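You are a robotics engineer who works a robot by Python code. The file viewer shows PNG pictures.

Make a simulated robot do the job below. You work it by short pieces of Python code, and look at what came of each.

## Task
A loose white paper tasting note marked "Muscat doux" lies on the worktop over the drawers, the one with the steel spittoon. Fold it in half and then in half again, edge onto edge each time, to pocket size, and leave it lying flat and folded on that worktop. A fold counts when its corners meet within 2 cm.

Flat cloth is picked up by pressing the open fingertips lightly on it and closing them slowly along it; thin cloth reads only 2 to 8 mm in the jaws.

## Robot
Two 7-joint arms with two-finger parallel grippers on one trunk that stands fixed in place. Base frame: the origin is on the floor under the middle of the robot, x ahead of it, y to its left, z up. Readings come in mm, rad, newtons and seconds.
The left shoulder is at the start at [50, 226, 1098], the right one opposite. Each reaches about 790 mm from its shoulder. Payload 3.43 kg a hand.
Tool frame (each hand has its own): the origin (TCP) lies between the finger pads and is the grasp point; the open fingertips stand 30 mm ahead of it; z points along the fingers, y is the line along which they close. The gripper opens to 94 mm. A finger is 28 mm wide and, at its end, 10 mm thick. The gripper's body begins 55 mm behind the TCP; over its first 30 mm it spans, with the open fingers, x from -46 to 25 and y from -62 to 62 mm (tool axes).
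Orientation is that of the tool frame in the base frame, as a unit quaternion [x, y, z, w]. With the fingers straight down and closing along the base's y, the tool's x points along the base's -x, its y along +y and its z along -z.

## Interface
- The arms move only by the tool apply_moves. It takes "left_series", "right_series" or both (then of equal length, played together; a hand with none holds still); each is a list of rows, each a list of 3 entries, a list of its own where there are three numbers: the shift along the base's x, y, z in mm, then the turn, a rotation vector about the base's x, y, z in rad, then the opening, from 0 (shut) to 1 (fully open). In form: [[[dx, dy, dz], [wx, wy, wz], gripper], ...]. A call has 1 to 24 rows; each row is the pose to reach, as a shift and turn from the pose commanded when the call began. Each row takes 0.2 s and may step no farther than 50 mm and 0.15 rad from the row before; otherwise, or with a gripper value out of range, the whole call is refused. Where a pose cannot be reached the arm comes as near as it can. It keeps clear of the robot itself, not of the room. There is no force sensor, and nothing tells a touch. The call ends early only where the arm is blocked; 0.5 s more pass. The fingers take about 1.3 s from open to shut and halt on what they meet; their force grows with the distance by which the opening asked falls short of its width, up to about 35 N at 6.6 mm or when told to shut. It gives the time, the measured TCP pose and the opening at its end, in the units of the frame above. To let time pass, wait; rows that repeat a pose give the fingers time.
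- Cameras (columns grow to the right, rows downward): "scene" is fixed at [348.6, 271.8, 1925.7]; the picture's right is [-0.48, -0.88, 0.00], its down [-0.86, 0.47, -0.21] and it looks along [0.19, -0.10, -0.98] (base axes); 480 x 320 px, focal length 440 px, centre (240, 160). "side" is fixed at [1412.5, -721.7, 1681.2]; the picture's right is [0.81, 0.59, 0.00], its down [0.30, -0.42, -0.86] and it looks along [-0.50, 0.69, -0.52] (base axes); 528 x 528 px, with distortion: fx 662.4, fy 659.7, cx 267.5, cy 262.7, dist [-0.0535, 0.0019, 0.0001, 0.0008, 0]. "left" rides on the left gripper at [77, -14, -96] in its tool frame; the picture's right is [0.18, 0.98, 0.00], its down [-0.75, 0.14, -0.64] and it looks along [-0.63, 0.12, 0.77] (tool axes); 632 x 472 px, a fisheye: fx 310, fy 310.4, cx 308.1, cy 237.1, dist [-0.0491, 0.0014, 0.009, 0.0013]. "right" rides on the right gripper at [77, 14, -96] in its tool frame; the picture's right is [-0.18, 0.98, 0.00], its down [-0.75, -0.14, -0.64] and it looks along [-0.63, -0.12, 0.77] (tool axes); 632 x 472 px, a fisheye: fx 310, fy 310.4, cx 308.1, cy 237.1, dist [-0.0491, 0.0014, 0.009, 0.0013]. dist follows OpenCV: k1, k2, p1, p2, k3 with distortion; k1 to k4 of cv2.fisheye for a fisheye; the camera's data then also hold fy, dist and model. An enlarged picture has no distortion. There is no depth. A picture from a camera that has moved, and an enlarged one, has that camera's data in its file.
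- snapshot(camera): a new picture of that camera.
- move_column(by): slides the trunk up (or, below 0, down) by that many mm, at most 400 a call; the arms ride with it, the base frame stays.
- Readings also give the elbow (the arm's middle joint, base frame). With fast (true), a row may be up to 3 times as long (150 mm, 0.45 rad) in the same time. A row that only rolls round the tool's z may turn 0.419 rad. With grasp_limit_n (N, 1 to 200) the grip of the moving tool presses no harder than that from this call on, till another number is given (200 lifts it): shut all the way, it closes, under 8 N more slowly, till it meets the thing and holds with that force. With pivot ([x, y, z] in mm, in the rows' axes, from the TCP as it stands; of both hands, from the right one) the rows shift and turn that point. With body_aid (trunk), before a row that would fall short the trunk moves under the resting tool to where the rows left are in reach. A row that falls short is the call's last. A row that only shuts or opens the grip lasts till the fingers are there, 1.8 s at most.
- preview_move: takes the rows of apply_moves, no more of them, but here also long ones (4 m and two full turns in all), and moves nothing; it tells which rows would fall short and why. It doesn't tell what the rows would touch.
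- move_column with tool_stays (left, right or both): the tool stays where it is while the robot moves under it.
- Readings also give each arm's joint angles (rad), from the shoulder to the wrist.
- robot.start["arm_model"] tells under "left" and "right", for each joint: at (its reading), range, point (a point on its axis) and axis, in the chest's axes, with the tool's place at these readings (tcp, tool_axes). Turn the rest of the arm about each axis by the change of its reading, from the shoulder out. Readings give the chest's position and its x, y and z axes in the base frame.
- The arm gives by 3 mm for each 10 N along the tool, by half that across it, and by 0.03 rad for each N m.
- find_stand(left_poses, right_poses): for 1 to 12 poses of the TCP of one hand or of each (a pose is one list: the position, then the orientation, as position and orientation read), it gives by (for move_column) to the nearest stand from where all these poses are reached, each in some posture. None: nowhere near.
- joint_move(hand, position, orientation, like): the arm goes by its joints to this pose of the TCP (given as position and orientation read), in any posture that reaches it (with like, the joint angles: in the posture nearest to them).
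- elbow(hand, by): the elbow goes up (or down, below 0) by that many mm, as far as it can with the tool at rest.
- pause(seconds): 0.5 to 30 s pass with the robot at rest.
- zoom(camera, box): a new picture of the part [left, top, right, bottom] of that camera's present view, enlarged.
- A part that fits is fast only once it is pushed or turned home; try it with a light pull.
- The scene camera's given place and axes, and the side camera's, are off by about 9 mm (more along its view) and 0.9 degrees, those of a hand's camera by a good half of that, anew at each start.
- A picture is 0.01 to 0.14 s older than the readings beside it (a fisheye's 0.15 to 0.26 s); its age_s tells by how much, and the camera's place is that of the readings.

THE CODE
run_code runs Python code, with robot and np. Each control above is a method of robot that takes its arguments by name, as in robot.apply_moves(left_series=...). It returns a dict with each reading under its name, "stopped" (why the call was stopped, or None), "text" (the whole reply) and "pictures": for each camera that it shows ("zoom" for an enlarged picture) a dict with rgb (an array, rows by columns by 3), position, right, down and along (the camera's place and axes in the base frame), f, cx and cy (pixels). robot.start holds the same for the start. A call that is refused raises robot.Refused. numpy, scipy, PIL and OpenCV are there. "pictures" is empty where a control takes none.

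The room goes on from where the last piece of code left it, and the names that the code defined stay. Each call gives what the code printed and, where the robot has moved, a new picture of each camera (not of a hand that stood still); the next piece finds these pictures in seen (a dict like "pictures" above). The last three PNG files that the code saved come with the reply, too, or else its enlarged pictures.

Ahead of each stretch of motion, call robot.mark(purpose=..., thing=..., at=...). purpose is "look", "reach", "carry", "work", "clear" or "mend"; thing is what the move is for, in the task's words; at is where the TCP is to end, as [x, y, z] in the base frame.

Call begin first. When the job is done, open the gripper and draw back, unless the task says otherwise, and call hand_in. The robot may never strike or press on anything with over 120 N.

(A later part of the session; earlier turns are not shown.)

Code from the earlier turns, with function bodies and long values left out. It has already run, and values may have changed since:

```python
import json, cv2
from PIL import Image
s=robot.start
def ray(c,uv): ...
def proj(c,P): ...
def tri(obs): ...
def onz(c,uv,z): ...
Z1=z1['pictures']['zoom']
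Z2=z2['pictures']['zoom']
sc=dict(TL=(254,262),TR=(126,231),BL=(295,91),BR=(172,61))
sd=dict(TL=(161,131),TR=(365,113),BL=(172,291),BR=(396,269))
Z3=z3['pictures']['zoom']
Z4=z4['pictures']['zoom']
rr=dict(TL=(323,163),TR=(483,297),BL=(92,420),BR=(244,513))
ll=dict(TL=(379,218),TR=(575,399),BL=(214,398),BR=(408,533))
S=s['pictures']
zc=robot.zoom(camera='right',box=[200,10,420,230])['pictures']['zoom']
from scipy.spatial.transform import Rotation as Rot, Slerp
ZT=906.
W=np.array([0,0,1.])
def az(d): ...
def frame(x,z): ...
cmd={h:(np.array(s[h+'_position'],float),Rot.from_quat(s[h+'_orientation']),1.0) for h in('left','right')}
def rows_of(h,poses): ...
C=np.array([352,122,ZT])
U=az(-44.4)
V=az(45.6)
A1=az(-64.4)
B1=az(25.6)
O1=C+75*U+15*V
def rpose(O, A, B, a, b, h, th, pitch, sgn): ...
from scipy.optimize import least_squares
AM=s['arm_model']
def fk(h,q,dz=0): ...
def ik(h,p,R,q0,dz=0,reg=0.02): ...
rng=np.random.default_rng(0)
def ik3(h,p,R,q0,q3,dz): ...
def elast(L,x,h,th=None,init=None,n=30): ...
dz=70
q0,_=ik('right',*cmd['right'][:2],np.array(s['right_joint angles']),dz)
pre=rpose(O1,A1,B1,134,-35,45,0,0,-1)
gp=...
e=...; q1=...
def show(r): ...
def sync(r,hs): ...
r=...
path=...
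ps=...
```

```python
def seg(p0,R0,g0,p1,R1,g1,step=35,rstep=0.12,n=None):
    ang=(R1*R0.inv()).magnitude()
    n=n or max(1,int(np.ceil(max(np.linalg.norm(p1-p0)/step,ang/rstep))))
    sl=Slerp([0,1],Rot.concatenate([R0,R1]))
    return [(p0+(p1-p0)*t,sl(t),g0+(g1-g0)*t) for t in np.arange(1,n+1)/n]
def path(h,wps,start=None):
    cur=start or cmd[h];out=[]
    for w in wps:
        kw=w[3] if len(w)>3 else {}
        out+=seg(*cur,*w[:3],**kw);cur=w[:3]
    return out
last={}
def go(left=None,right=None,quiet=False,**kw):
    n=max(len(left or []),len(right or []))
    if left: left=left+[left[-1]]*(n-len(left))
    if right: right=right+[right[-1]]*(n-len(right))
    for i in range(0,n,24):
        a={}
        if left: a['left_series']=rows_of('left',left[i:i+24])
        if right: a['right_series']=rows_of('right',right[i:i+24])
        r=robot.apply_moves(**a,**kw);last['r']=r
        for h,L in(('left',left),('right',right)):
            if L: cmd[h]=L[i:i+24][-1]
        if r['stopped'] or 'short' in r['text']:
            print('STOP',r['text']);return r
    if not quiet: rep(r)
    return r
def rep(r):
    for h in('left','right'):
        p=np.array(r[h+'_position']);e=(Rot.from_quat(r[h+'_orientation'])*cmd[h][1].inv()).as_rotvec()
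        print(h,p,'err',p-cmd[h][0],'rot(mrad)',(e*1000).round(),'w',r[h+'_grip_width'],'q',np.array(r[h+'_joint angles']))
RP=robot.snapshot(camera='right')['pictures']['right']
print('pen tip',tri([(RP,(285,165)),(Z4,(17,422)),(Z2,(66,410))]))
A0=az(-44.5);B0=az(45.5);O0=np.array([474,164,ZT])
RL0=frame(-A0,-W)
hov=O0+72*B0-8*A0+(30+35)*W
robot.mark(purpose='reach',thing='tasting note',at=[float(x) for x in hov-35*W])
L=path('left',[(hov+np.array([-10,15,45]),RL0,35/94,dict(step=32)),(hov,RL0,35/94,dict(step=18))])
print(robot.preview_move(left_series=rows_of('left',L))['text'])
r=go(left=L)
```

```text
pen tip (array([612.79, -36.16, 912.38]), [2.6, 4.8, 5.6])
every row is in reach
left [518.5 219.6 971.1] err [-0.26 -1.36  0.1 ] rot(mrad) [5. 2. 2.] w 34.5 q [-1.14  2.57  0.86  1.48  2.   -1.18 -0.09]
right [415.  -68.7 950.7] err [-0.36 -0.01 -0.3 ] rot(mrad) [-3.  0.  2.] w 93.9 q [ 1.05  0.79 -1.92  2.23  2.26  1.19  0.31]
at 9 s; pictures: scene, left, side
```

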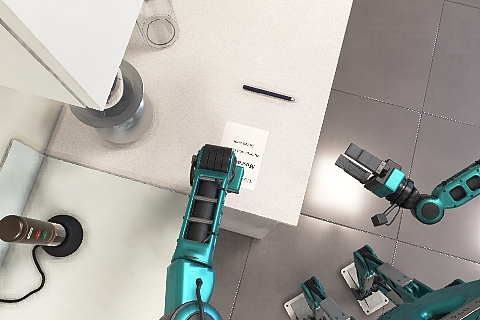

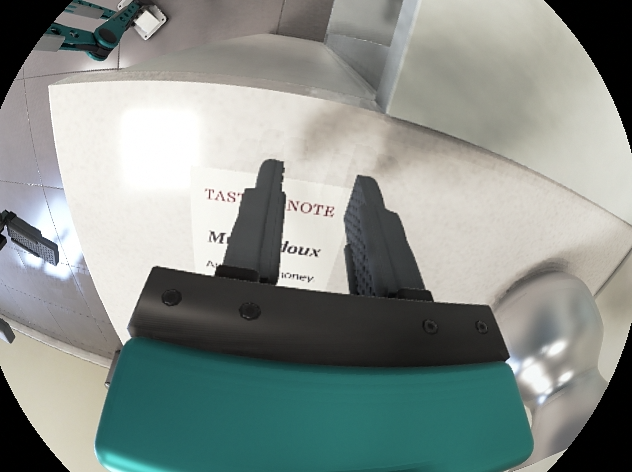

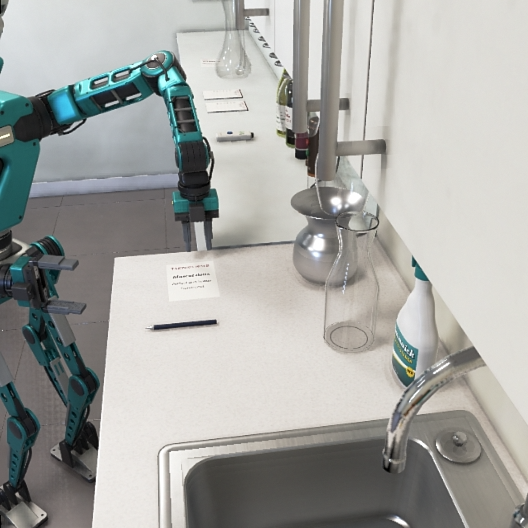

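```python
def zm(cam,box,name=None,scale=1):
    z=robot.zoom(camera=cam,box=box)['pictures']['zoom']
    if name:
        im=Image.fromarray(z['rgb'])
        if scale!=1: im=im.resize((int(im.width*scale),int(im.height*scale)),Image.LANCZOS)
        im.save(name)
    return z
def tool(h,r=None):
    r=r or last['r'];return np.array(r[h+'_position']),Rot.from_quat(r[h+'_orientation']),r[h+'_grip_width']
def tips(h,r=None):
    p,R,w=tool(h,r)
    return p+R.apply([[x,sy*(w/2+t),30] for sy in(-1,1) for t in(0,10) for x in(14,-14)])
ZL=zm('left',[175,110,395,290],'a.png',1.5)
print(ZL['rgb'].shape,proj(ZL,tips('left'))*1.5)
ZS=zm('side',[150,220,238,308],'b.png',1.5)
print(proj(ZS,tips('left'))*1.5)
ZL2=zm('left',[30,60,230,260],'c.png',1.5)
RL1=frame(-A1,-W);hold1=O1+72*B1-8*A1+30*W
print(robot.preview_move(left_series=rows_of('left',[(hov-35*W,RL0,.37),(hold1,RL1,.37),(hold1+40*W,RL1,.37),(O1+52*B1+74*A1+30*W,RL1,.37)]))['text'])
print(last['r']['left_elbow'],last['r']['chest position'])
```

```text
(632, 632, 3) [[475.05 345.88]
 [447.56 544.75]
 [386.81 330.55]
 [369.52 532.8 ]
 [767.84 396.75]
 [707.68 584.59]
 [849.49 410.94]
 [780.54 595.75]]
[[310.54 228.73]
 [317.27 284.37]
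 [270.69 232.06]
 [276.79 287.8 ]
 [447.45 217.31]
 [456.34 272.58]
 [486.96 214.01]
 [496.48 269.17]]
left hand would fall short: row 1, 2, 3, 4 (row 1: joint 1, 2 at its end (1 is at the shoulder); short by 23.0 mm and 0.0 rad; another posture of the arm reaches the last pose; with body_aid the robot looks for a place from which the rows are in reach)
[295.0, 376.6, 1266.6] [0.0, -1.8, 1167.3]
at 9 s; pictures: scene, side, a.png, b.png, c.png
```

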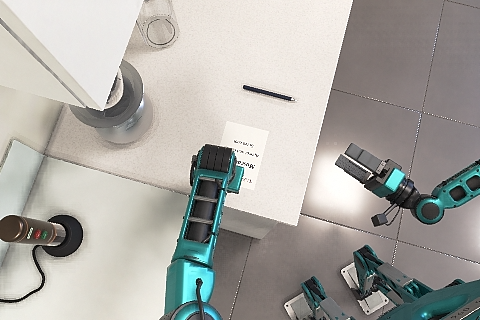

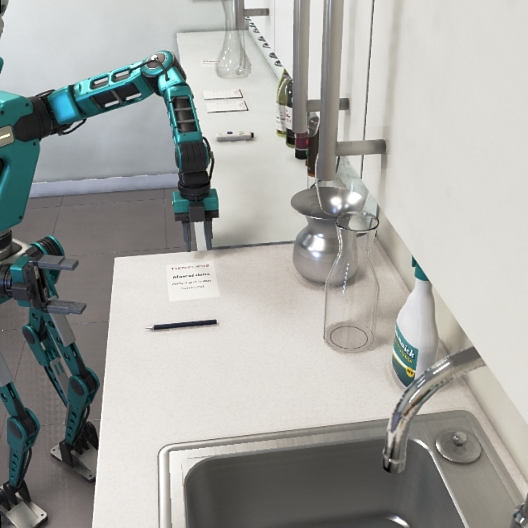

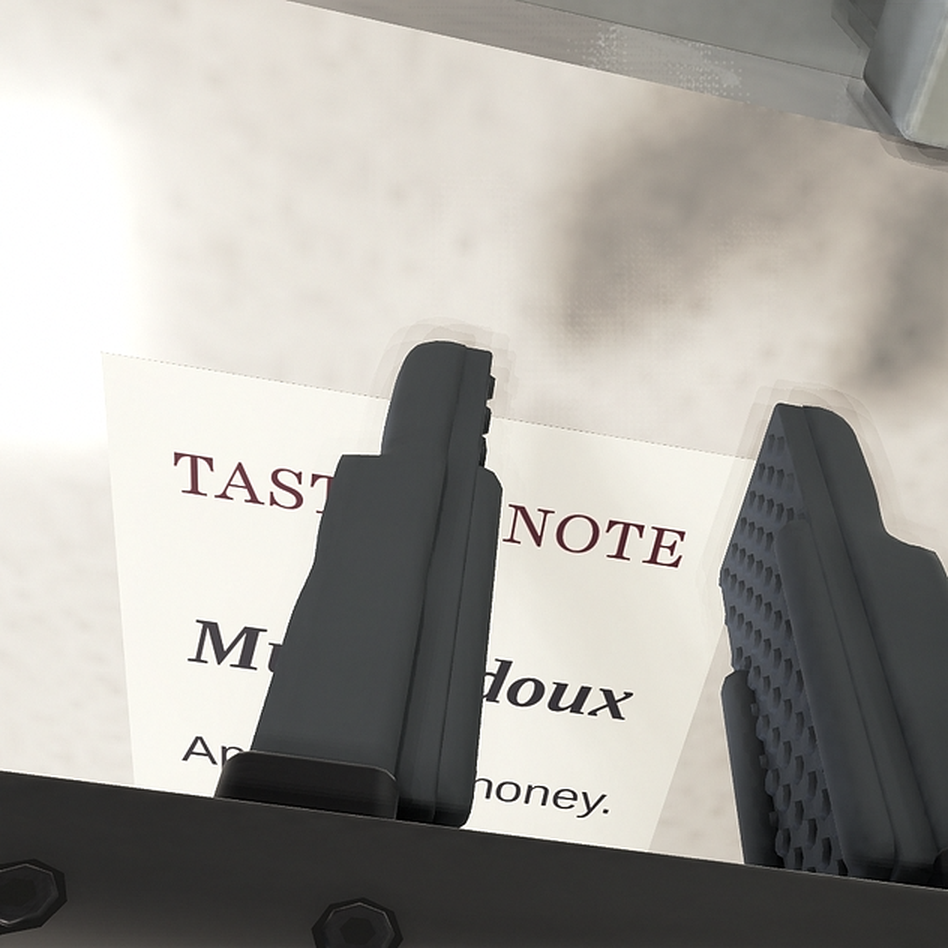

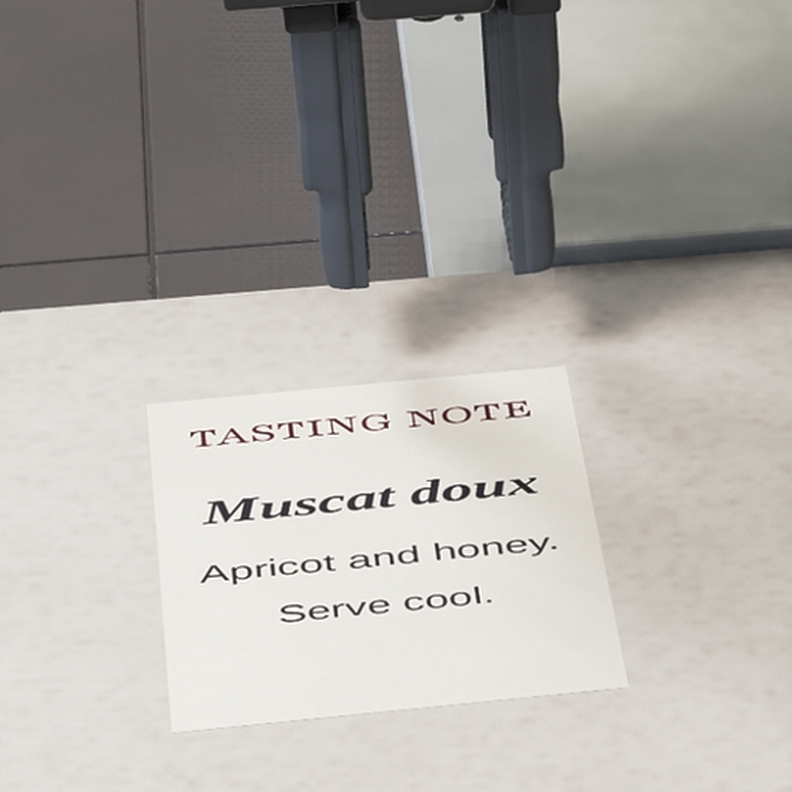

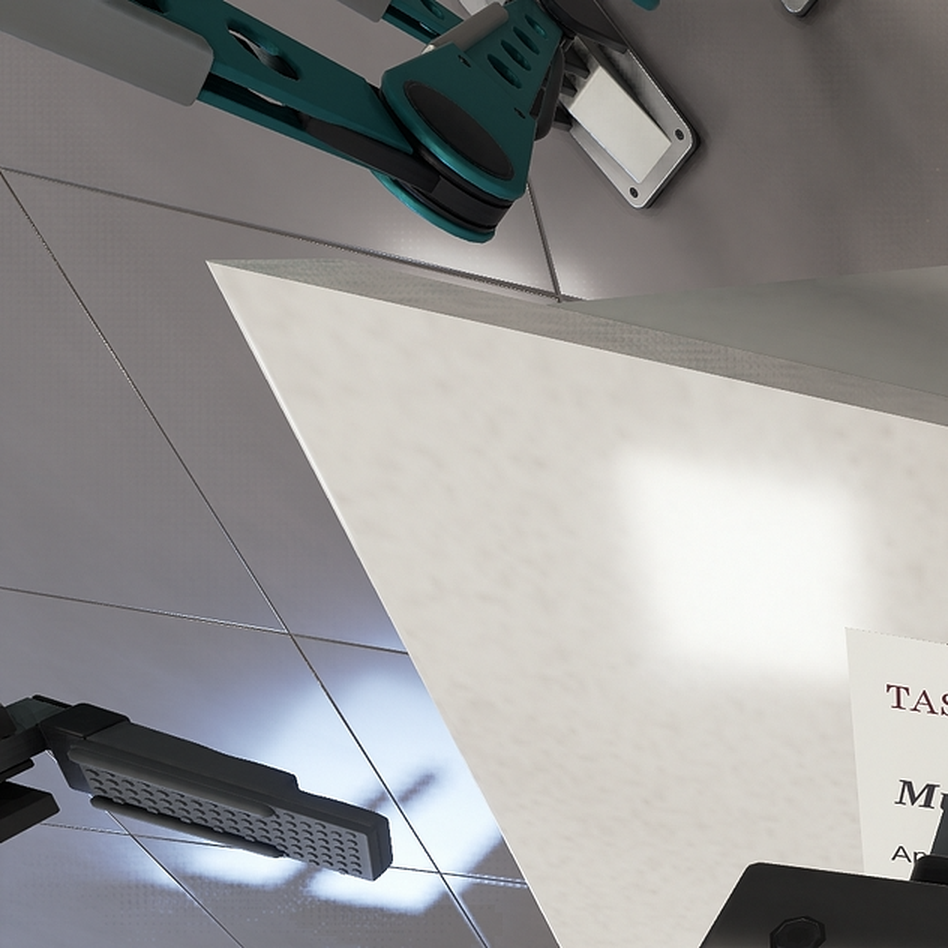

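```python
ql=np.array(last['r']['left_joint angles']);print(ql)
rgl=np.array(AM['left']['range']);sols=[]
tgt=(hov+15*W,RL0)
for t in range(60):
    q=rng.uniform(rgl[:,0],rgl[:,1]);q,e=ik('left',*tgt,q,69,reg=0.001)
    if e<0.01 and not any(np.abs(q-x).max()<0.15 for x in sols): sols.append(q)
def chk(qa,qb):
    Ps=[];G=[]
    for t in np.linspace(0,1,21):
        P,R,pts=fk('left',qa+(qb-qa)*t,69);Ps.append(P);G.append(P+R.apply(gp))
    Ps=np.array(Ps);d=Ps[-1]-Ps[0];tt=np.clip((Ps-Ps[0])@d/(d@d+1e-9),0,1)
    return np.linalg.norm(Ps-Ps[0]-tt[:,None]*d,axis=1).max(),Ps[:,2].min(),np.array(G)[:,:,2].min(),Ps
for q in sorted(sols,key=lambda q:q[0]):
    dev,zmin,gmin,Ps=chk(ql,q);print(q,'elb',fk('left',q,69)[2][3].round(),'dev',dev.round(),'zmin',zmin.round(),gmin.round(),Ps[10].round())
```

```text
[-1.14  2.57  0.86  1.48  2.   -1.18 -0.09]
[ 1.13  0.57 -0.84  1.48  1.12 -1.98 -0.1 ] elb [ 294.  377. 1068.] dev 394.0 zmin 898.0 856.0 [360. 578. 979.]
[ 1.52  0.71 -1.46  1.48  1.52 -1.64 -0.02] elb [ 292.  409. 1156.] dev 384.0 zmin 902.0 854.0 [367. 562. 968.]
[ 1.67  0.71 -1.69  1.48  1.65 -1.52 -0.02] elb [ 292.  408. 1189.] dev 384.0 zmin 897.0 846.0 [370. 554. 957.]
[ 2.    0.6  -2.22  1.48  1.98 -1.24 -0.09] elb [ 290.  384. 1265.] dev 374.0 zmin 879.0 821.0 [381. 516. 919.]
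[ 2.16  0.45 -2.54  1.48 -0.88  1.06  2.93] elb [ 289.  349. 1309.] dev 461.0 zmin 954.0 897.0 [531. 581. 983.]
at 9 s; pictures: none, as the robot has not moved
```

```python
res=[]
for S_ in [(480,300,1060),(430,350,1060),(400,400,1060),(360,400,1060),(360,440,1060),(330,400,1040),(330,440,1040),(300,400,1040),(380,380,1120),(420,380,1147)]:
    S_=np.array(S_,float);q=ql.copy()
    for t in np.linspace(0,1,8)[1:]:
        q,e=ik('left',hov+(S_-hov)*t,RL0,q,69,reg=0.02)
    for nm,E_ in(('same',S_),('hov',hov+50*W),('mid',(S_+hov+50*W)/2)):
        best=None
        for q3 in(-1.2,-1.5,-1.8,-2.1,-2.4):
            qe,e2=ik3('left',E_,RL0,np.array([1.6,.7,q3,1.6,1.6,-1.5,0]),q3,69)
            if e2>.01 or (qe<rgl[:,0]).any() or (qe>rgl[:,1]).any(): continue
            dev,zmin,gmin,Ps=chk(q,qe)
            if best is None or dev<best[0]: best=(dev,zmin,gmin,qe,Ps[10])
        if best: print(S_,q[:4],nm,'dev %.0f sink %.0f gmin %.0f'%(best[0],min(S_[2],E_[2])-best[1],best[2]),best[3],best[4].round())
```

```text
[ 480.  300. 1060.] [-0.88  2.31  0.84  1.6 ] same dev 230 sink 97 gmin 904 [ 2.32  0.79 -2.4   1.6   2.07 -1.34 -0.24] [392. 446. 977.]
[ 480.  300. 1060.] [-0.88  2.31  0.84  1.6 ] hov dev 225 sink 99 gmin 858 [ 2.17  0.52 -2.4   1.46  2.18 -1.2  -0.17] [413. 410. 934.]
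[ 480.  300. 1060.] [-0.88  2.31  0.84  1.6 ] mid dev 225 sink 97 gmin 882 [ 2.24  0.66 -2.4   1.55  2.12 -1.26 -0.2 ] [404. 427. 956.]
[ 430.  350. 1060.] [-0.75  2.08  0.77  1.77] same dev 132 sink 70 gmin 938 [ 2.42  1.05 -2.4   1.77  1.94 -1.45 -0.24] [374. 418. 997.]
[ 430.  350. 1060.] [-0.75  2.08  0.77  1.77] hov dev 128 sink 91 gmin 867 [ 2.17  0.52 -2.4   1.46  2.18 -1.2  -0.17] [417. 341. 934.]
[ 430.  350. 1060.] [-0.75  2.08  0.77  1.77] mid dev 124 sink 80 gmin 902 [ 2.29  0.78 -2.4   1.66  2.05 -1.29 -0.18] [399. 374. 965.]
[ 400.  400. 1060.] [-0.65  1.89  0.73  1.81] same dev 79 sink 53 gmin 963 [ 2.49  1.25 -2.4   1.81  1.83 -1.57 -0.33] [ 363.  431. 1011.]
[ 400.  400. 1060.] [-0.65  1.89  0.73  1.81] hov dev 106 sink 77 gmin 888 [ 1.81  0.7  -1.8   1.46  1.76 -1.52 -0.03] [408. 389. 949.]
[ 400.  400. 1060.] [-0.65  1.89  0.73  1.81] mid dev 77 sink 55 gmin 938 [ 1.9   1.03 -1.8   1.71  1.74 -1.6  -0.11] [381. 418. 992.]
[ 360.  400. 1060.] [-0.56  1.73  0.74  1.96] same dev 34 sink 26 gmin 996 [ 2.59  1.41 -2.4   1.96  1.77 -1.68 -0.27] [ 345.  409. 1035.]
[ 360.  400. 1060.] [-0.56  1.73  0.74  1.96] hov dev 88 sink 65 gmin 901 [ 1.81  0.7  -1.8   1.46  1.76 -1.52 -0.03] [408. 347. 959.]
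[ 360.  400. 1060.] [-0.56  1.73  0.74  1.96] mid dev 51 sink 35 gmin 964 [ 1.44  1.06 -1.2   1.8   1.57 -1.84 -0.06] [ 365.  408. 1011.]
[ 360.  440. 1060.] [-0.55  1.66  0.76  1.87] same dev 22 sink 18 gmin 1007 [ 2.61  1.48 -2.4   1.87  1.71 -1.74 -0.4 ] [ 350.  445. 1042.]
[ 360.  440. 1060.] [-0.55  1.66  0.76  1.87] hov dev 92 sink 69 gmin 897 [ 1.81  0.7  -1.8   1.46  1.76 -1.52 -0.03] [414. 352. 953.]
[ 360.  440. 1060.] [-0.55  1.66  0.76  1.87] mid dev 48 sink 35 gmin 965 [ 1.44  1.1  -1.2   1.77  1.56 -1.83 -0.12] [ 369.  425. 1009.]
[ 330.  400. 1040.] [-0.55  1.58  0.76  2.08] same dev 2 sink 2 gmin 1007 [ 2.61  1.56 -2.4   2.08  1.69 -1.75 -0.25] [ 329.  400. 1038.]
[ 330.  400. 1040.] [-0.55  1.58  0.76  2.08] hov dev 75 sink 64 gmin 905 [ 1.62  0.71 -1.5   1.46  1.59 -1.67 -0.02] [401. 345. 959.]
[ 330.  400. 1040.] [-0.55  1.58  0.76  2.08] mid dev 35 sink 29 gmin 961 [ 1.41  1.11 -1.2   1.87  1.57 -1.81 -0.03] [ 358.  380. 1003.]
[ 330.  440. 1040.] [-0.56  1.51  0.81  1.99] same dev 14 sink 0 gmin 1010 [ 2.65  1.64 -2.4   1.99  1.62 -1.83 -0.39] [ 336.  438. 1052.]
[ 330.  440. 1040.] [-0.56  1.51  0.81  1.99] hov dev 79 sink 68 gmin 901 [ 1.62  0.71 -1.5   1.46  1.59 -1.67 -0.02] [406. 351. 953.]
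[ 330.  440. 1040.] [-0.56  1.51  0.81  1.99] mid dev 34 sink 29 gmin 963 [ 1.41  1.15 -1.2   1.85  1.57 -1.8  -0.09] [ 364.  397. 1003.]
[ 300.  400. 1040.] [-0.54  1.45  0.84  2.18] same dev 22 sink 0 gmin 1010 [ 2.71  1.7  -2.4   2.18  1.65 -1.89 -0.23] [ 309.  400. 1060.]
[ 300.  400. 1040.] [-0.54  1.45  0.84  2.18] hov dev 65 sink 56 gmin 913 [ 1.62  0.71 -1.5   1.46  1.59 -1.67 -0.02] [396. 321. 966.]
[ 300.  400. 1040.] [-0.54  1.45  0.84  2.18] mid dev 26 sink 21 gmin 970 [ 1.41  1.15 -1.2   1.93  1.59 -1.8  -0.01] [ 348.  358. 1010.]
[ 380.  380. 1120.] [-0.52  1.91  0.8   1.85] same dev 76 sink 55 gmin 1019 [ 2.66  1.22 -2.4   1.85  1.94 -1.7  -0.27] [ 353.  408. 1067.]
[ 380.  380. 1120.] [-0.52  1.91  0.8   1.85] hov dev 108 sink 54 gmin 904 [ 2.17  0.52 -2.4   1.46  2.18 -1.2  -0.17] [419. 300. 973.]
[ 380.  380. 1120.] [-0.52  1.91  0.8   1.85] mid dev 84 sink 54 gmin 961 [ 2.4   0.87 -2.4   1.73  2.04 -1.37 -0.18] [ 391.  346. 1019.]
[ 420.  380. 1147.] [-0.6   2.07  0.83  1.65] same dev 134 sink 90 gmin 1005 [ 2.61  1.05 -2.4   1.65  2.03 -1.66 -0.36] [ 370.  444. 1062.]
[ 420.  380. 1147.] [-0.6   2.07  0.83  1.65] hov dev 152 sink 61 gmin 896 [ 2.17  0.52 -2.4   1.46  2.18 -1.2  -0.17] [424. 356. 968.]
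[ 420.  380. 1147.] [-0.6   2.07  0.83  1.65] mid dev 131 sink 73 gmin 953 [ 2.38  0.81 -2.4   1.63  2.1  -1.39 -0.23] [ 400.  396. 1018.]
at 9 s; pictures: none, as the robot has not moved
```

```python
rL1=last['r']
def corr(c,x):
    # x: rotation (camera axes) and shift (camera axes)
    M=np.array([c['right'],c['down'],c['along']]).T
    M2=M@Rot.from_rotvec(x[:3]).as_matrix()
    d=dict(c);d['position']=np.array(c['position'])+M@x[3:6];d['right'],d['down'],d['along']=M2.T;return d
def tp(r,h,pt):
    p,R,w=tool(h,r);return p+R.apply([pt[0],pt[1]*(w/2-0.3),30])
k=1/1.5
def model(x):
    cams=dict(scene=x[0:6],side=x[6:12],left=x[12:18],right=x[18:24])
    ox,oy,zt,an,cx_,cy_,an2=x[24:31];a=az(an);b=az(an+90);o=np.array([ox,oy,zt])
    P=dict(TL=o,TR=o+105*b,BL=o+148*a,BR=o+148*a+105*b);Cc=np.array([cx_,cy_,zt]);u=az(an2);v=az(an2+90)
    res=[]
    def pt(cam,c,X,uv,sg=1.5): res.extend((proj(corr(c,cams[cam]),X)[0]-np.array(uv))/sg)
    def ln(cam,c,X,d,uv,sg=1.5):
        o_,d_=ray(corr(c,cams[cam]),uv);n=np.cross(d,d_);n/=np.linalg.norm(n)
        res.append((X-o_)@n/np.linalg.norm(X-o_)*c['f']/sg)
    for kk in P:
        pt('scene',Z1,P[kk],sc[kk]);pt('side',Z2,P[kk],sd[kk]);pt('right',Z3,P[kk],rr[kk],3)
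        if kk!='TR': pt('left',Z4,P[kk],ll[kk],3)
    pt('left',ZL,P['TL'],(102*k,351*k),3);ln('left',ZL,P['TL'],b,(754*k,458*k),3);ln('left',ZL,P['TL'],a,(134*k,780*k),3);ln('left',ZL,P['TR'],a,(650*k,848*k),3)
    pt('left',ZL2,Cc,(206*k,262*k),3);ln('left',ZL2,Cc,u,(560*k,947*k),3);ln('left',ZL2,Cc,v,(947*k,427*k),3)
    pt('right',zc,Cc,(483,114),3);ln('right',zc,Cc,u,(143,631),3);ln('right',zc,Cc,v,(631,262),3)
    pt('scene',S['scene'],Cc,(297,226),1);pt('side',S['side'],Cc,(114,257.5),1)
    ln('right',RP,Cc,u,(176,0),2);ln('right',RP,Cc,u,(326,317),2)
    for q_,uv in(((14,-1),(492,350)),((14,1),(776,404)),((-14,1),(720,583))): pt('left',ZL,tp(rL1,'left',q_),np.array(uv)*k,3)
    for q_,uv in(((-14,-1),(368,288)),((-14,1),(514,274))): pt('side',ZS,tp(rL1,'left',q_),np.array(uv)*k,3)
    for q_,uv in(((14,1),(285,292)),((-14,1),(276,452))): pt('right',Z3,tp(s,'right',q_),uv,4)
    for n_,sr,st in(('scene',.012,7),('side',.012,7),('left',.007,3.5),('right',.007,3.5)): res.extend(cams[n_][:3]/sr);res.extend(cams[n_][3:]/st)
    return np.array(res)
x0=np.r_[np.zeros(24),474,164,906,-44.5,352,122,-44.4]
sol=least_squares(model,x0,x_scale=np.r_[np.tile([.01]*3+[5]*3,4),[2]*3,.5,2,2,.5],loss='soft_l1')
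cov=np.linalg.inv(sol.jac.T@sol.jac)
print(sol.x[24:],np.sqrt(np.diag(cov))[24:]);print(sol.fun.round(1))
CAL=dict(scene=sol.x[0:6],side=sol.x[6:12],left=sol.x[12:18],right=sol.x[18:24])
for n_ in CAL: print(n_,CAL[n_][:3]*1000,CAL[n_][3:])
```

```text
[474.43 157.67 909.7  -44.03 355.92 112.93 -44.98] [0.87 0.81 1.16 0.31 1.2  1.32 0.39]
[-1.   0.4 -0.1  0.1 -0.5 -0.6  0.1  0.4  0.  -0.2 -0.  -0.1  0.6 -0.3
  0.3  0.   0.3  0.6 -0.3  0.7  0.5  0.1  0.4  0.  -0.5  0.8  0.4  0.2
  0.1  0.2 -0.3 -0.4 -0.1  0.3  0.  -0.9 -0.2  0.4 -0.   0.   0.6 -0.3
 -0.3  0.1 -0.8  1.2 -0.2  1.7  0.1  2.5  0.9 -0.2 -0.2 -1.  -0.3  1.1
 -1.9 -1.1 -1.4 -0.4 -0.5 -0.1  0.4  1.   0.5  1.3  0.2 -0.5  0.3  0.3
 -0.6  0.1 -0.4  0.9 -0.2  0.   0.4 -1.  -0.7  0.3 -2.1 -1.7  0.   0.1
 -0.5 -1.2  2.2]
scene [12.34  5.97 15.67] [ 1.08 -3.18  1.89]
side [ 3.47 -6.97  1.35] [-2.97  6.61 -1.58]
left [ 0.22  2.52 -6.87] [-2.5   0.93 -7.43]
right [-11.87   0.22   0.9 ] [-1.69 -4.29  7.77]
at 9 s; pictures: none, as the robot has not moved
```

```python
ZT=909.7
C=np.array([355.9,112.9,ZT]);U=az(-45);V=az(45)
A0=az(-44.1);B0=az(45.9);O0=np.array([474.4,157.7,ZT]);RL0=frame(-A0,-W)
A1=az(-65);B1=az(25);O1=C+80*U+15*V;RL1=frame(-A1,-W)
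E_=np.array([440,305,1045.])
robot.mark(purpose='mend',thing='left arm posture (shoulder joints at their ends)',at=[440.,305.,1045.])
L=path('left',[(np.array([360,400,1060.]),RL0,35/94)])
print(robot.preview_move(left_series=rows_of('left',L))['text'])
r=go(left=L)
ql=np.array(r['left_joint angles'])
qe,e2=ik3('left',E_,RL0,np.array([1.6,1,-1.5,1.6,1.6,-1.5,0]),-1.4,69);print(qe,chk(ql,qe)[:3])
try:
    r=robot.joint_move(hand='left',position=list(map(float,E_)),orientation=list(map(float,RL0.as_quat())),like=list(map(float,qe)))
    cmd['left']=(E_,RL0,35/94);last['r']=r;rep(r)
    hold0=O0+70*B0-8*A0+30*W;hold1=O1+70*B1-8*A1+30*W
    print(robot.preview_move(left_series=rows_of('left',[(hold0,RL0,.37),(hold1,RL1,.37),(hold1+40*W,RL1,.37),(O1+52*B1+74*A1+30*W,RL1,.37)]))['text'])
except robot.Refused as ex: print(ex)
```

```text
every row is in reach
left [ 359.2  397.1 1057.6] err [-0.8 -2.9 -2.4] rot(mrad) [ 0.  0. -1.] w 34.5 q [-0.47  1.74  0.65  1.98  1.78 -1.66 -0.26]
right [415.3 -69.  950.6] err [-0.06 -0.31 -0.4 ] rot(mrad) [-3.  0.  2.] w 93.9 q [ 1.05  0.79 -1.92  2.23  2.26  1.19  0.31]
[ 1.61  1.07 -1.4   1.79  1.63 -1.77 -0.04] (np.float64(48.506604720433145), np.float64(1006.6472895801546), np.float64(963.6256112453847))
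left [ 440.8  305.1 1044.7] err [ 0.8  0.1 -0.3] rot(mrad) [ 0. -0. -1.] w 34.5 q [ 1.58  1.07 -1.37  1.8   1.62 -1.77 -0.04]
right [415.  -68.7 950.9] err [-0.36 -0.01 -0.1 ] rot(mrad) [-3.  0.  2.] w 93.9 q [ 1.07  0.79 -1.94  2.23  2.26  1.2   0.32]
every row is in reach
at 16 s; pictures: scene, left, side
```

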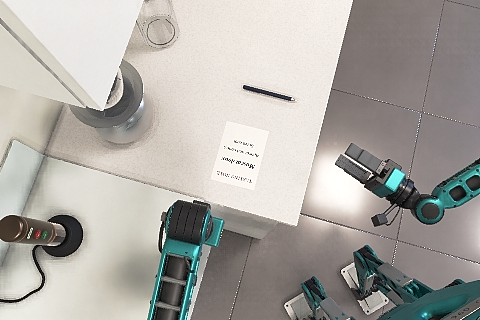

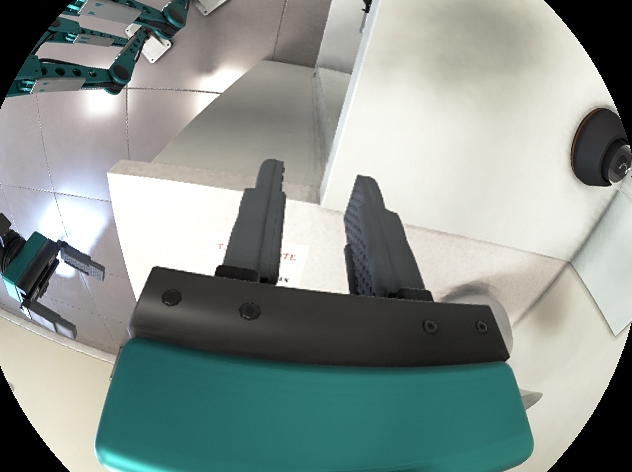

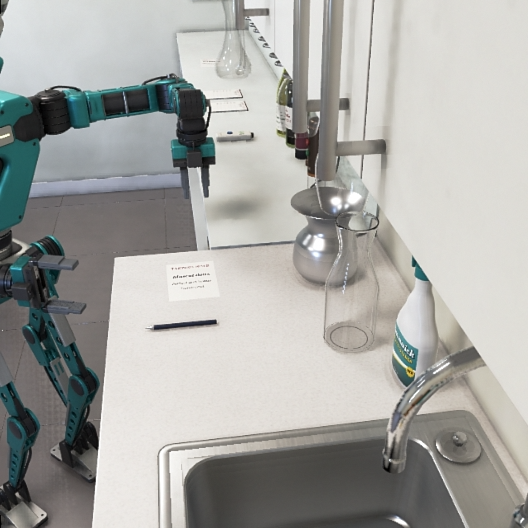

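```python
hold0=O0+70*B0-7*A0+30*W
g35=35/94
robot.mark(purpose='reach',thing='tasting note',at=list(map(float,hold0)))
L=path('left',[(hold0+np.array([-10,12,35]),RL0,g35,dict(step=30)),(hold0+12*W,RL0,g35,dict(step=16)),(hold0+4*W,RL0,g35,dict(step=5))])
r=go(left=L)
def overlay(z,cam,pts,name,scale=1.5,lines=()):
    im=np.array(Image.fromarray(z['rgb']).resize((int(z['rgb'].shape[1]*scale),int(z['rgb'].shape[0]*scale)),Image.LANCZOS))
    c=corr(z,CAL[cam])
    for p in proj(c,pts)*scale: cv2.circle(im,(int(p[0]),int(p[1])),3,(255,0,0),1)
    for a,b in lines:
        p=proj(c,[a,b])*scale;cv2.line(im,tuple(map(int,p[0])),tuple(map(int,p[1])),(0,160,255),1)
    Image.fromarray(im).save(name)
ZL=zm('left',[175,110,395,290]);overlay(ZL,'left',np.r_[tips('left'),[O0,O0+105*B0]],'a.png')
ZS=zm('side',[150,220,238,308]);overlay(ZS,'side',np.r_[tips('left'),[O0,O0+105*B0]],'b.png')
```

```text
left [517.5 213.5 943.1] err [-0.59  0.66 -0.6 ] rot(mrad) [ 0.  0. -1.] w 34.5 q [ 1.44  0.7  -1.48  1.48  1.47 -1.57  0.01]
right [415.2 -68.8 950.9] err [-0.16 -0.11 -0.1 ] rot(mrad) [-3.  0.  2.] w 93.9 q [ 1.07  0.79 -1.94  2.23  2.27  1.2   0.32]
at 18 s; pictures: scene, left, side, a.png, b.png
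```

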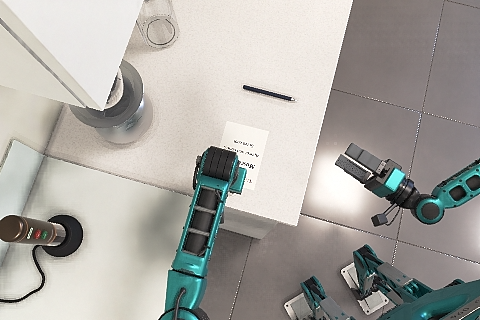

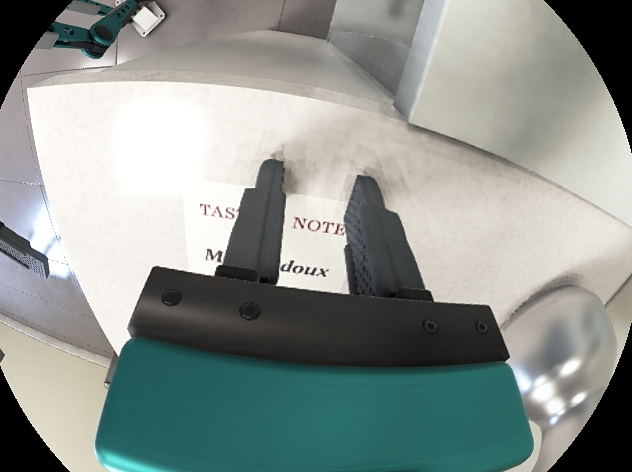

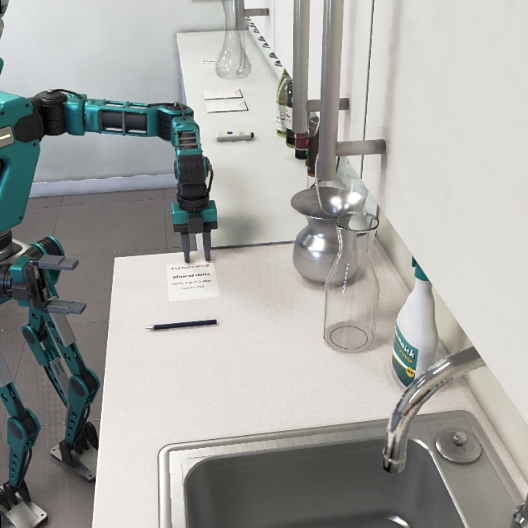

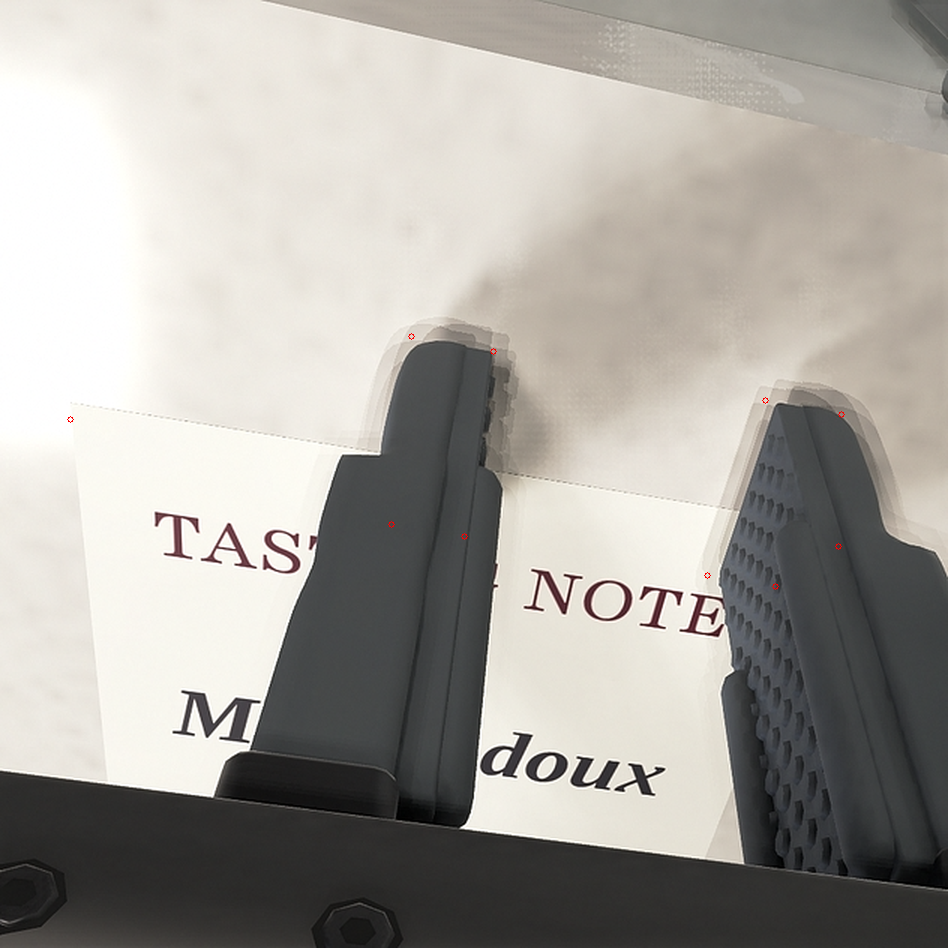

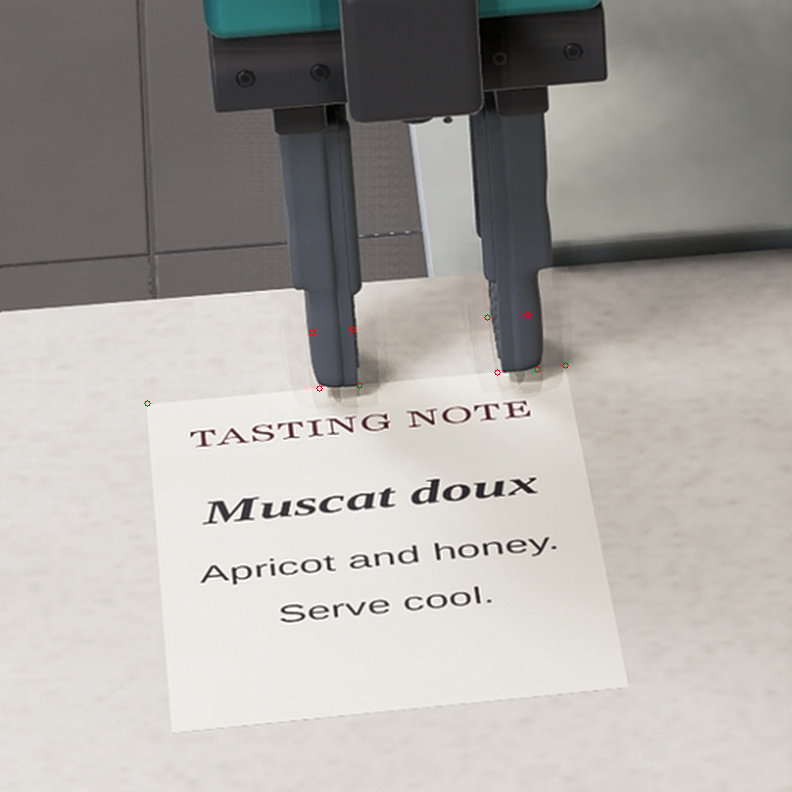

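```python
hold0=O0+70*B0-7.5*A0+30*W
r=go(left=path('left',[(hold0-1.5*W,RL0,g35,dict(n=2))]))
ZL=zm('left',[175,110,395,290]);overlay(ZL,'left',np.r_[tips('left'),[O0,O0+105*B0]],'a.png')
ZS=zm('side',[165,225,230,290]);overlay(ZS,'side',np.r_[tips('left'),[O0,O0+105*B0]],'b.png')
```

```text
left [518.9 212.4 941.1] err [ 1.17 -0.79  2.9 ] rot(mrad) [-2. -6. -1.] w 34.5 q [ 1.44  0.7  -1.48  1.48  1.47 -1.56  0.01]
right [415.8 -68.2 951.5] err [0.44 0.49 0.5 ] rot(mrad) [-3. -2.  2.] w 93.9 q [ 1.07  0.79 -1.94  2.23  2.27  1.2   0.32]
at 18 s; pictures: scene, side, a.png, b.png
```

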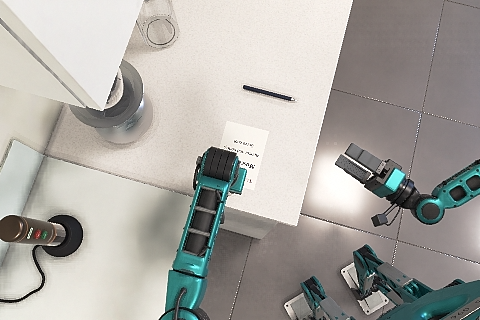

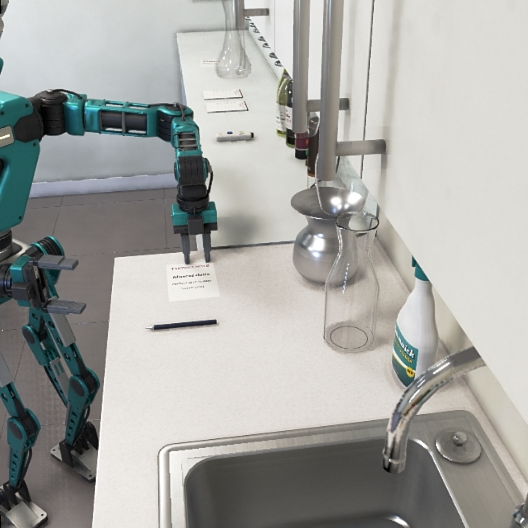

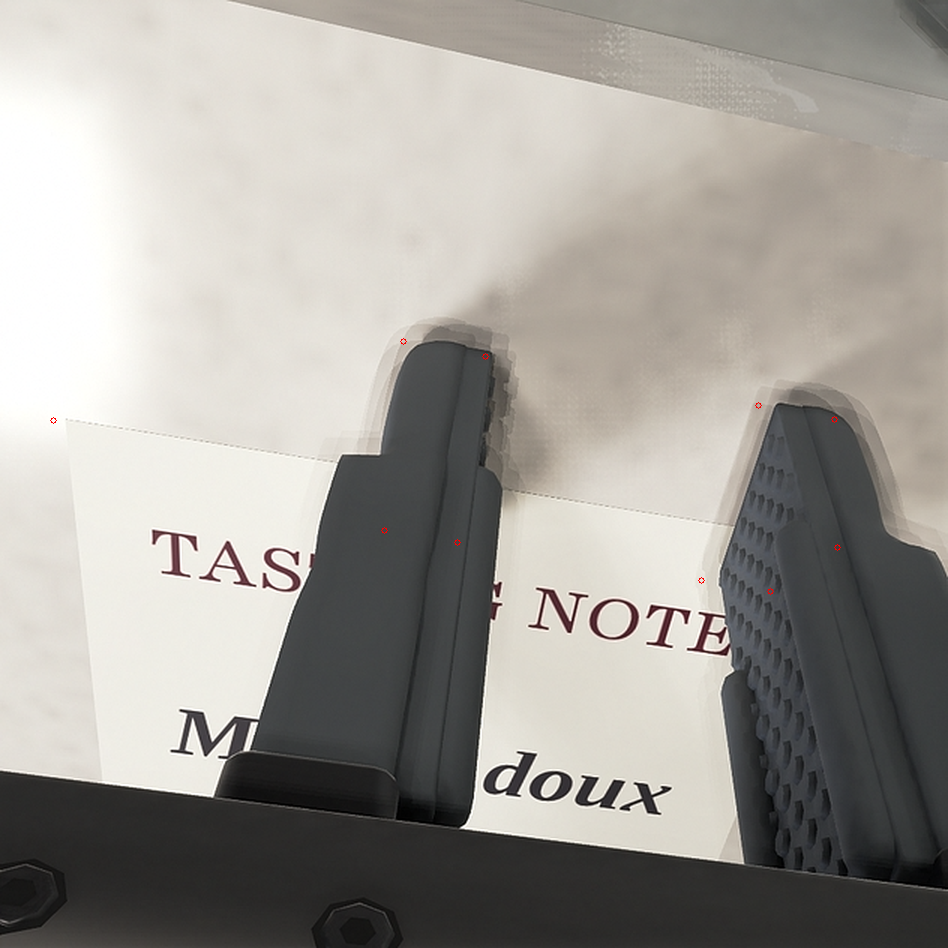

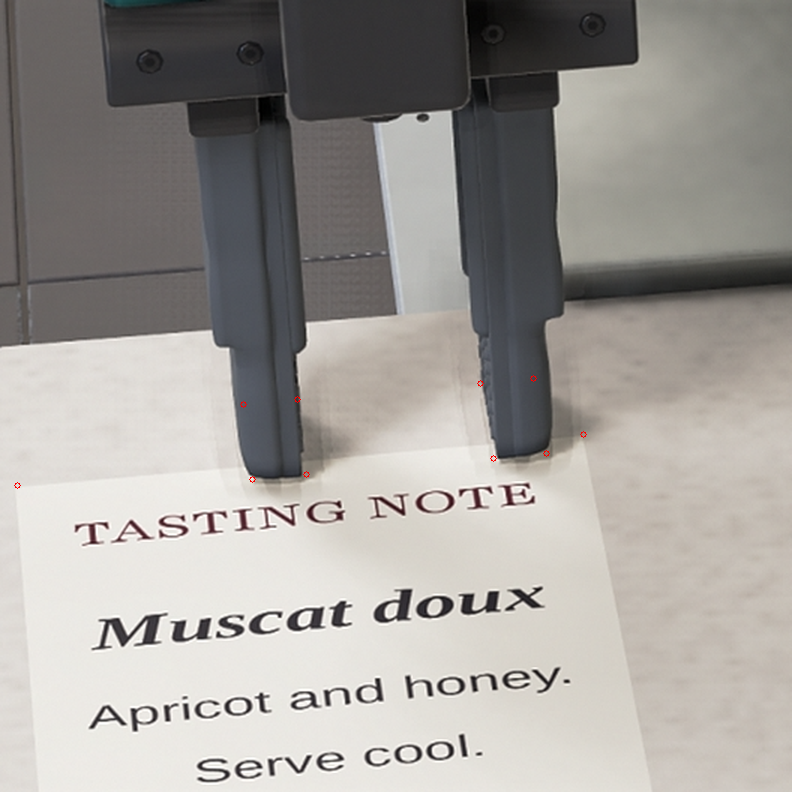

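```python
ZT=910.5
for X in (C,O0,O1): X[2]=ZT
hold0=O0+70*B0-7.5*A0+28.7*W
hold1=O1+70*B1-7.5*A1+28.7*W
robot.mark(purpose='carry',thing='tasting note',at=list(map(float,hold1)))
SL=path('left',[(hold1,RL1,g35,dict(n=14))],start=(hold0,RL0,g35))
r=go(left=SL[:4])
def paper_from_hand(a0=-7.5,b0=70):
    p,R,w=tool('left');a=-R.apply([1,0,0]);a[2]=0;a/=np.linalg.norm(a);b=np.cross(W,a);o=p-a0*a-b0*b;o[2]=ZT;return o,a,b
o,a,b=paper_from_hand()
ZL=zm('left',[175,110,395,290]);overlay(ZL,'left',[o,o+105*b],'a.png')
ZS=zm('side',[125,220,235,330]);overlay(ZS,'side',[o,o+105*b,o+148*a,o+148*a+105*b],'b.png')
```

```text
left [507.7 182.  941.4] err [-0.2  0.2  2.2] rot(mrad) [-4. -5.  2.] w 34.6 q [ 1.43  0.65 -1.48  1.52  1.46 -1.57 -0.  ]
right [416.  -68.1 951.3] err [0.64 0.59 0.3 ] rot(mrad) [-3.  0.  2.] w 93.9 q [ 1.07  0.79 -1.94  2.23  2.27  1.2   0.32]
at 20 s; pictures: scene, left, side, a.png, b.png
```

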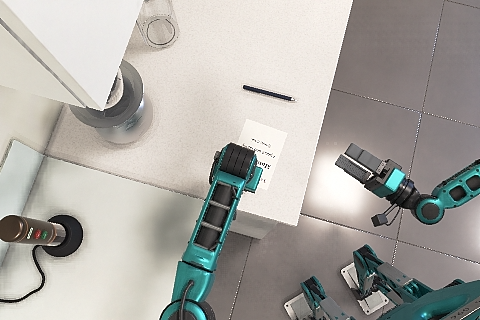

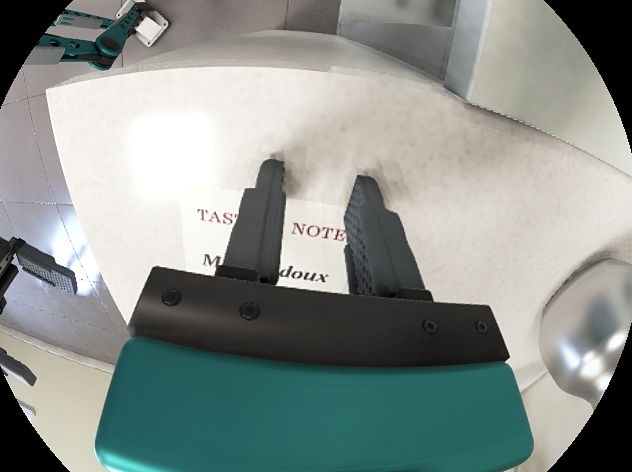

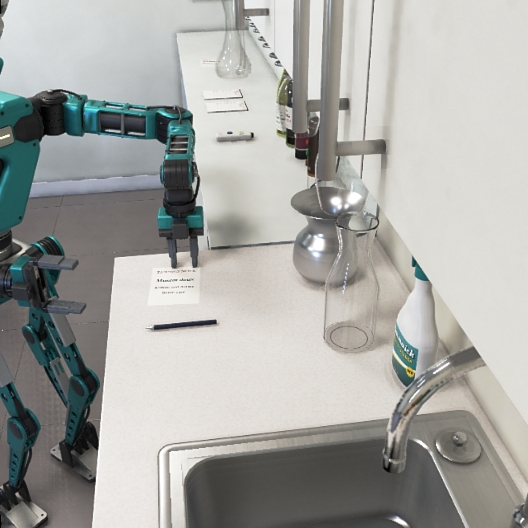

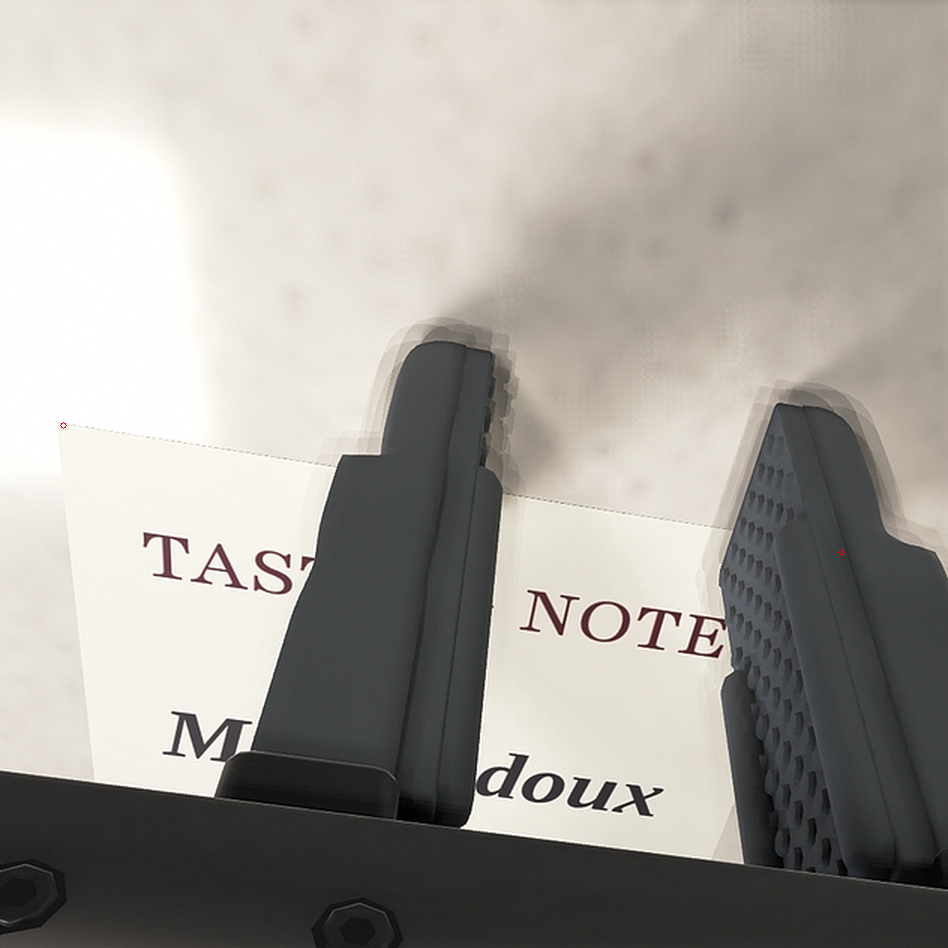

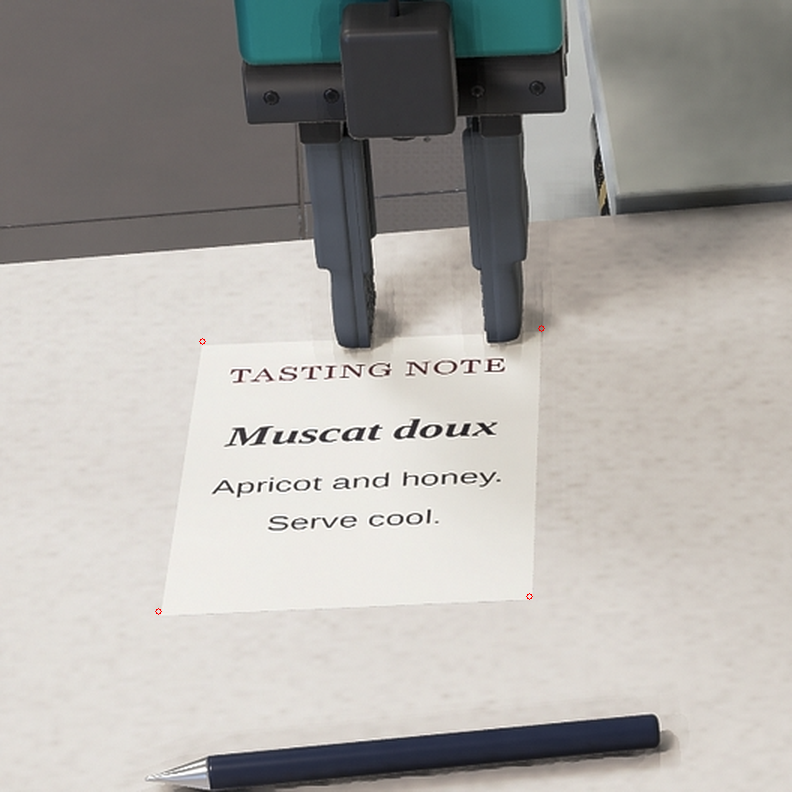

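```python
p,R=rpose(O1,A1,B1,134,-24,0,0,0,-1)
Rr=path('right',[(p,R,36/94,dict(n=10))])
print(robot.preview_move(left_series=rows_of('left',SL[4:]),right_series=rows_of('right',Rr))['text'])
r=go(left=SL[4:],right=Rr)
o,a,b=paper_from_hand()
print(o,O1,a,A1)
cs=[o,o+105*b,o+148*a,o+148*a+105*b]
ZR=zm('right',[190,0,450,260]);overlay(ZR,'right',np.r_[cs,tips('right')],'a.png',lines=[(C+150*U,C+400*U)])
ZS=zm('side',[40,230,170,360]);overlay(ZS,'side',np.r_[cs,tips('right')],'b.png',lines=[(C,C+400*U)])
ZC=zm('scene',[240,110,380,230]);overlay(ZC,'scene',np.r_[cs,tips('right')],'c.png',2,lines=[(C,C+400*U)])
```

```text
every row is in reach
left [483.5 104.8 942. ] err [0.15 1.48 2.8 ] rot(mrad) [-1.  3.  3.] w 34.6 q [ 1.44  0.49 -1.5   1.57  1.46 -1.57 -0.06]
right [430.4 -77.9 909.1] err [-0.37 -0.57 -1.4 ] rot(mrad) [-2. -6.  6.] w 36.7 q [ 1.    0.77 -1.94  2.07  2.16  1.15  0.44]
[423.33  68.25 910.5 ] [423.08  66.94 910.5 ] [ 0.43 -0.91  0.  ] [ 0.42 -0.91  0.  ]
at 22 s; pictures: scene, right, left, side, a.png, b.png, c.png
```

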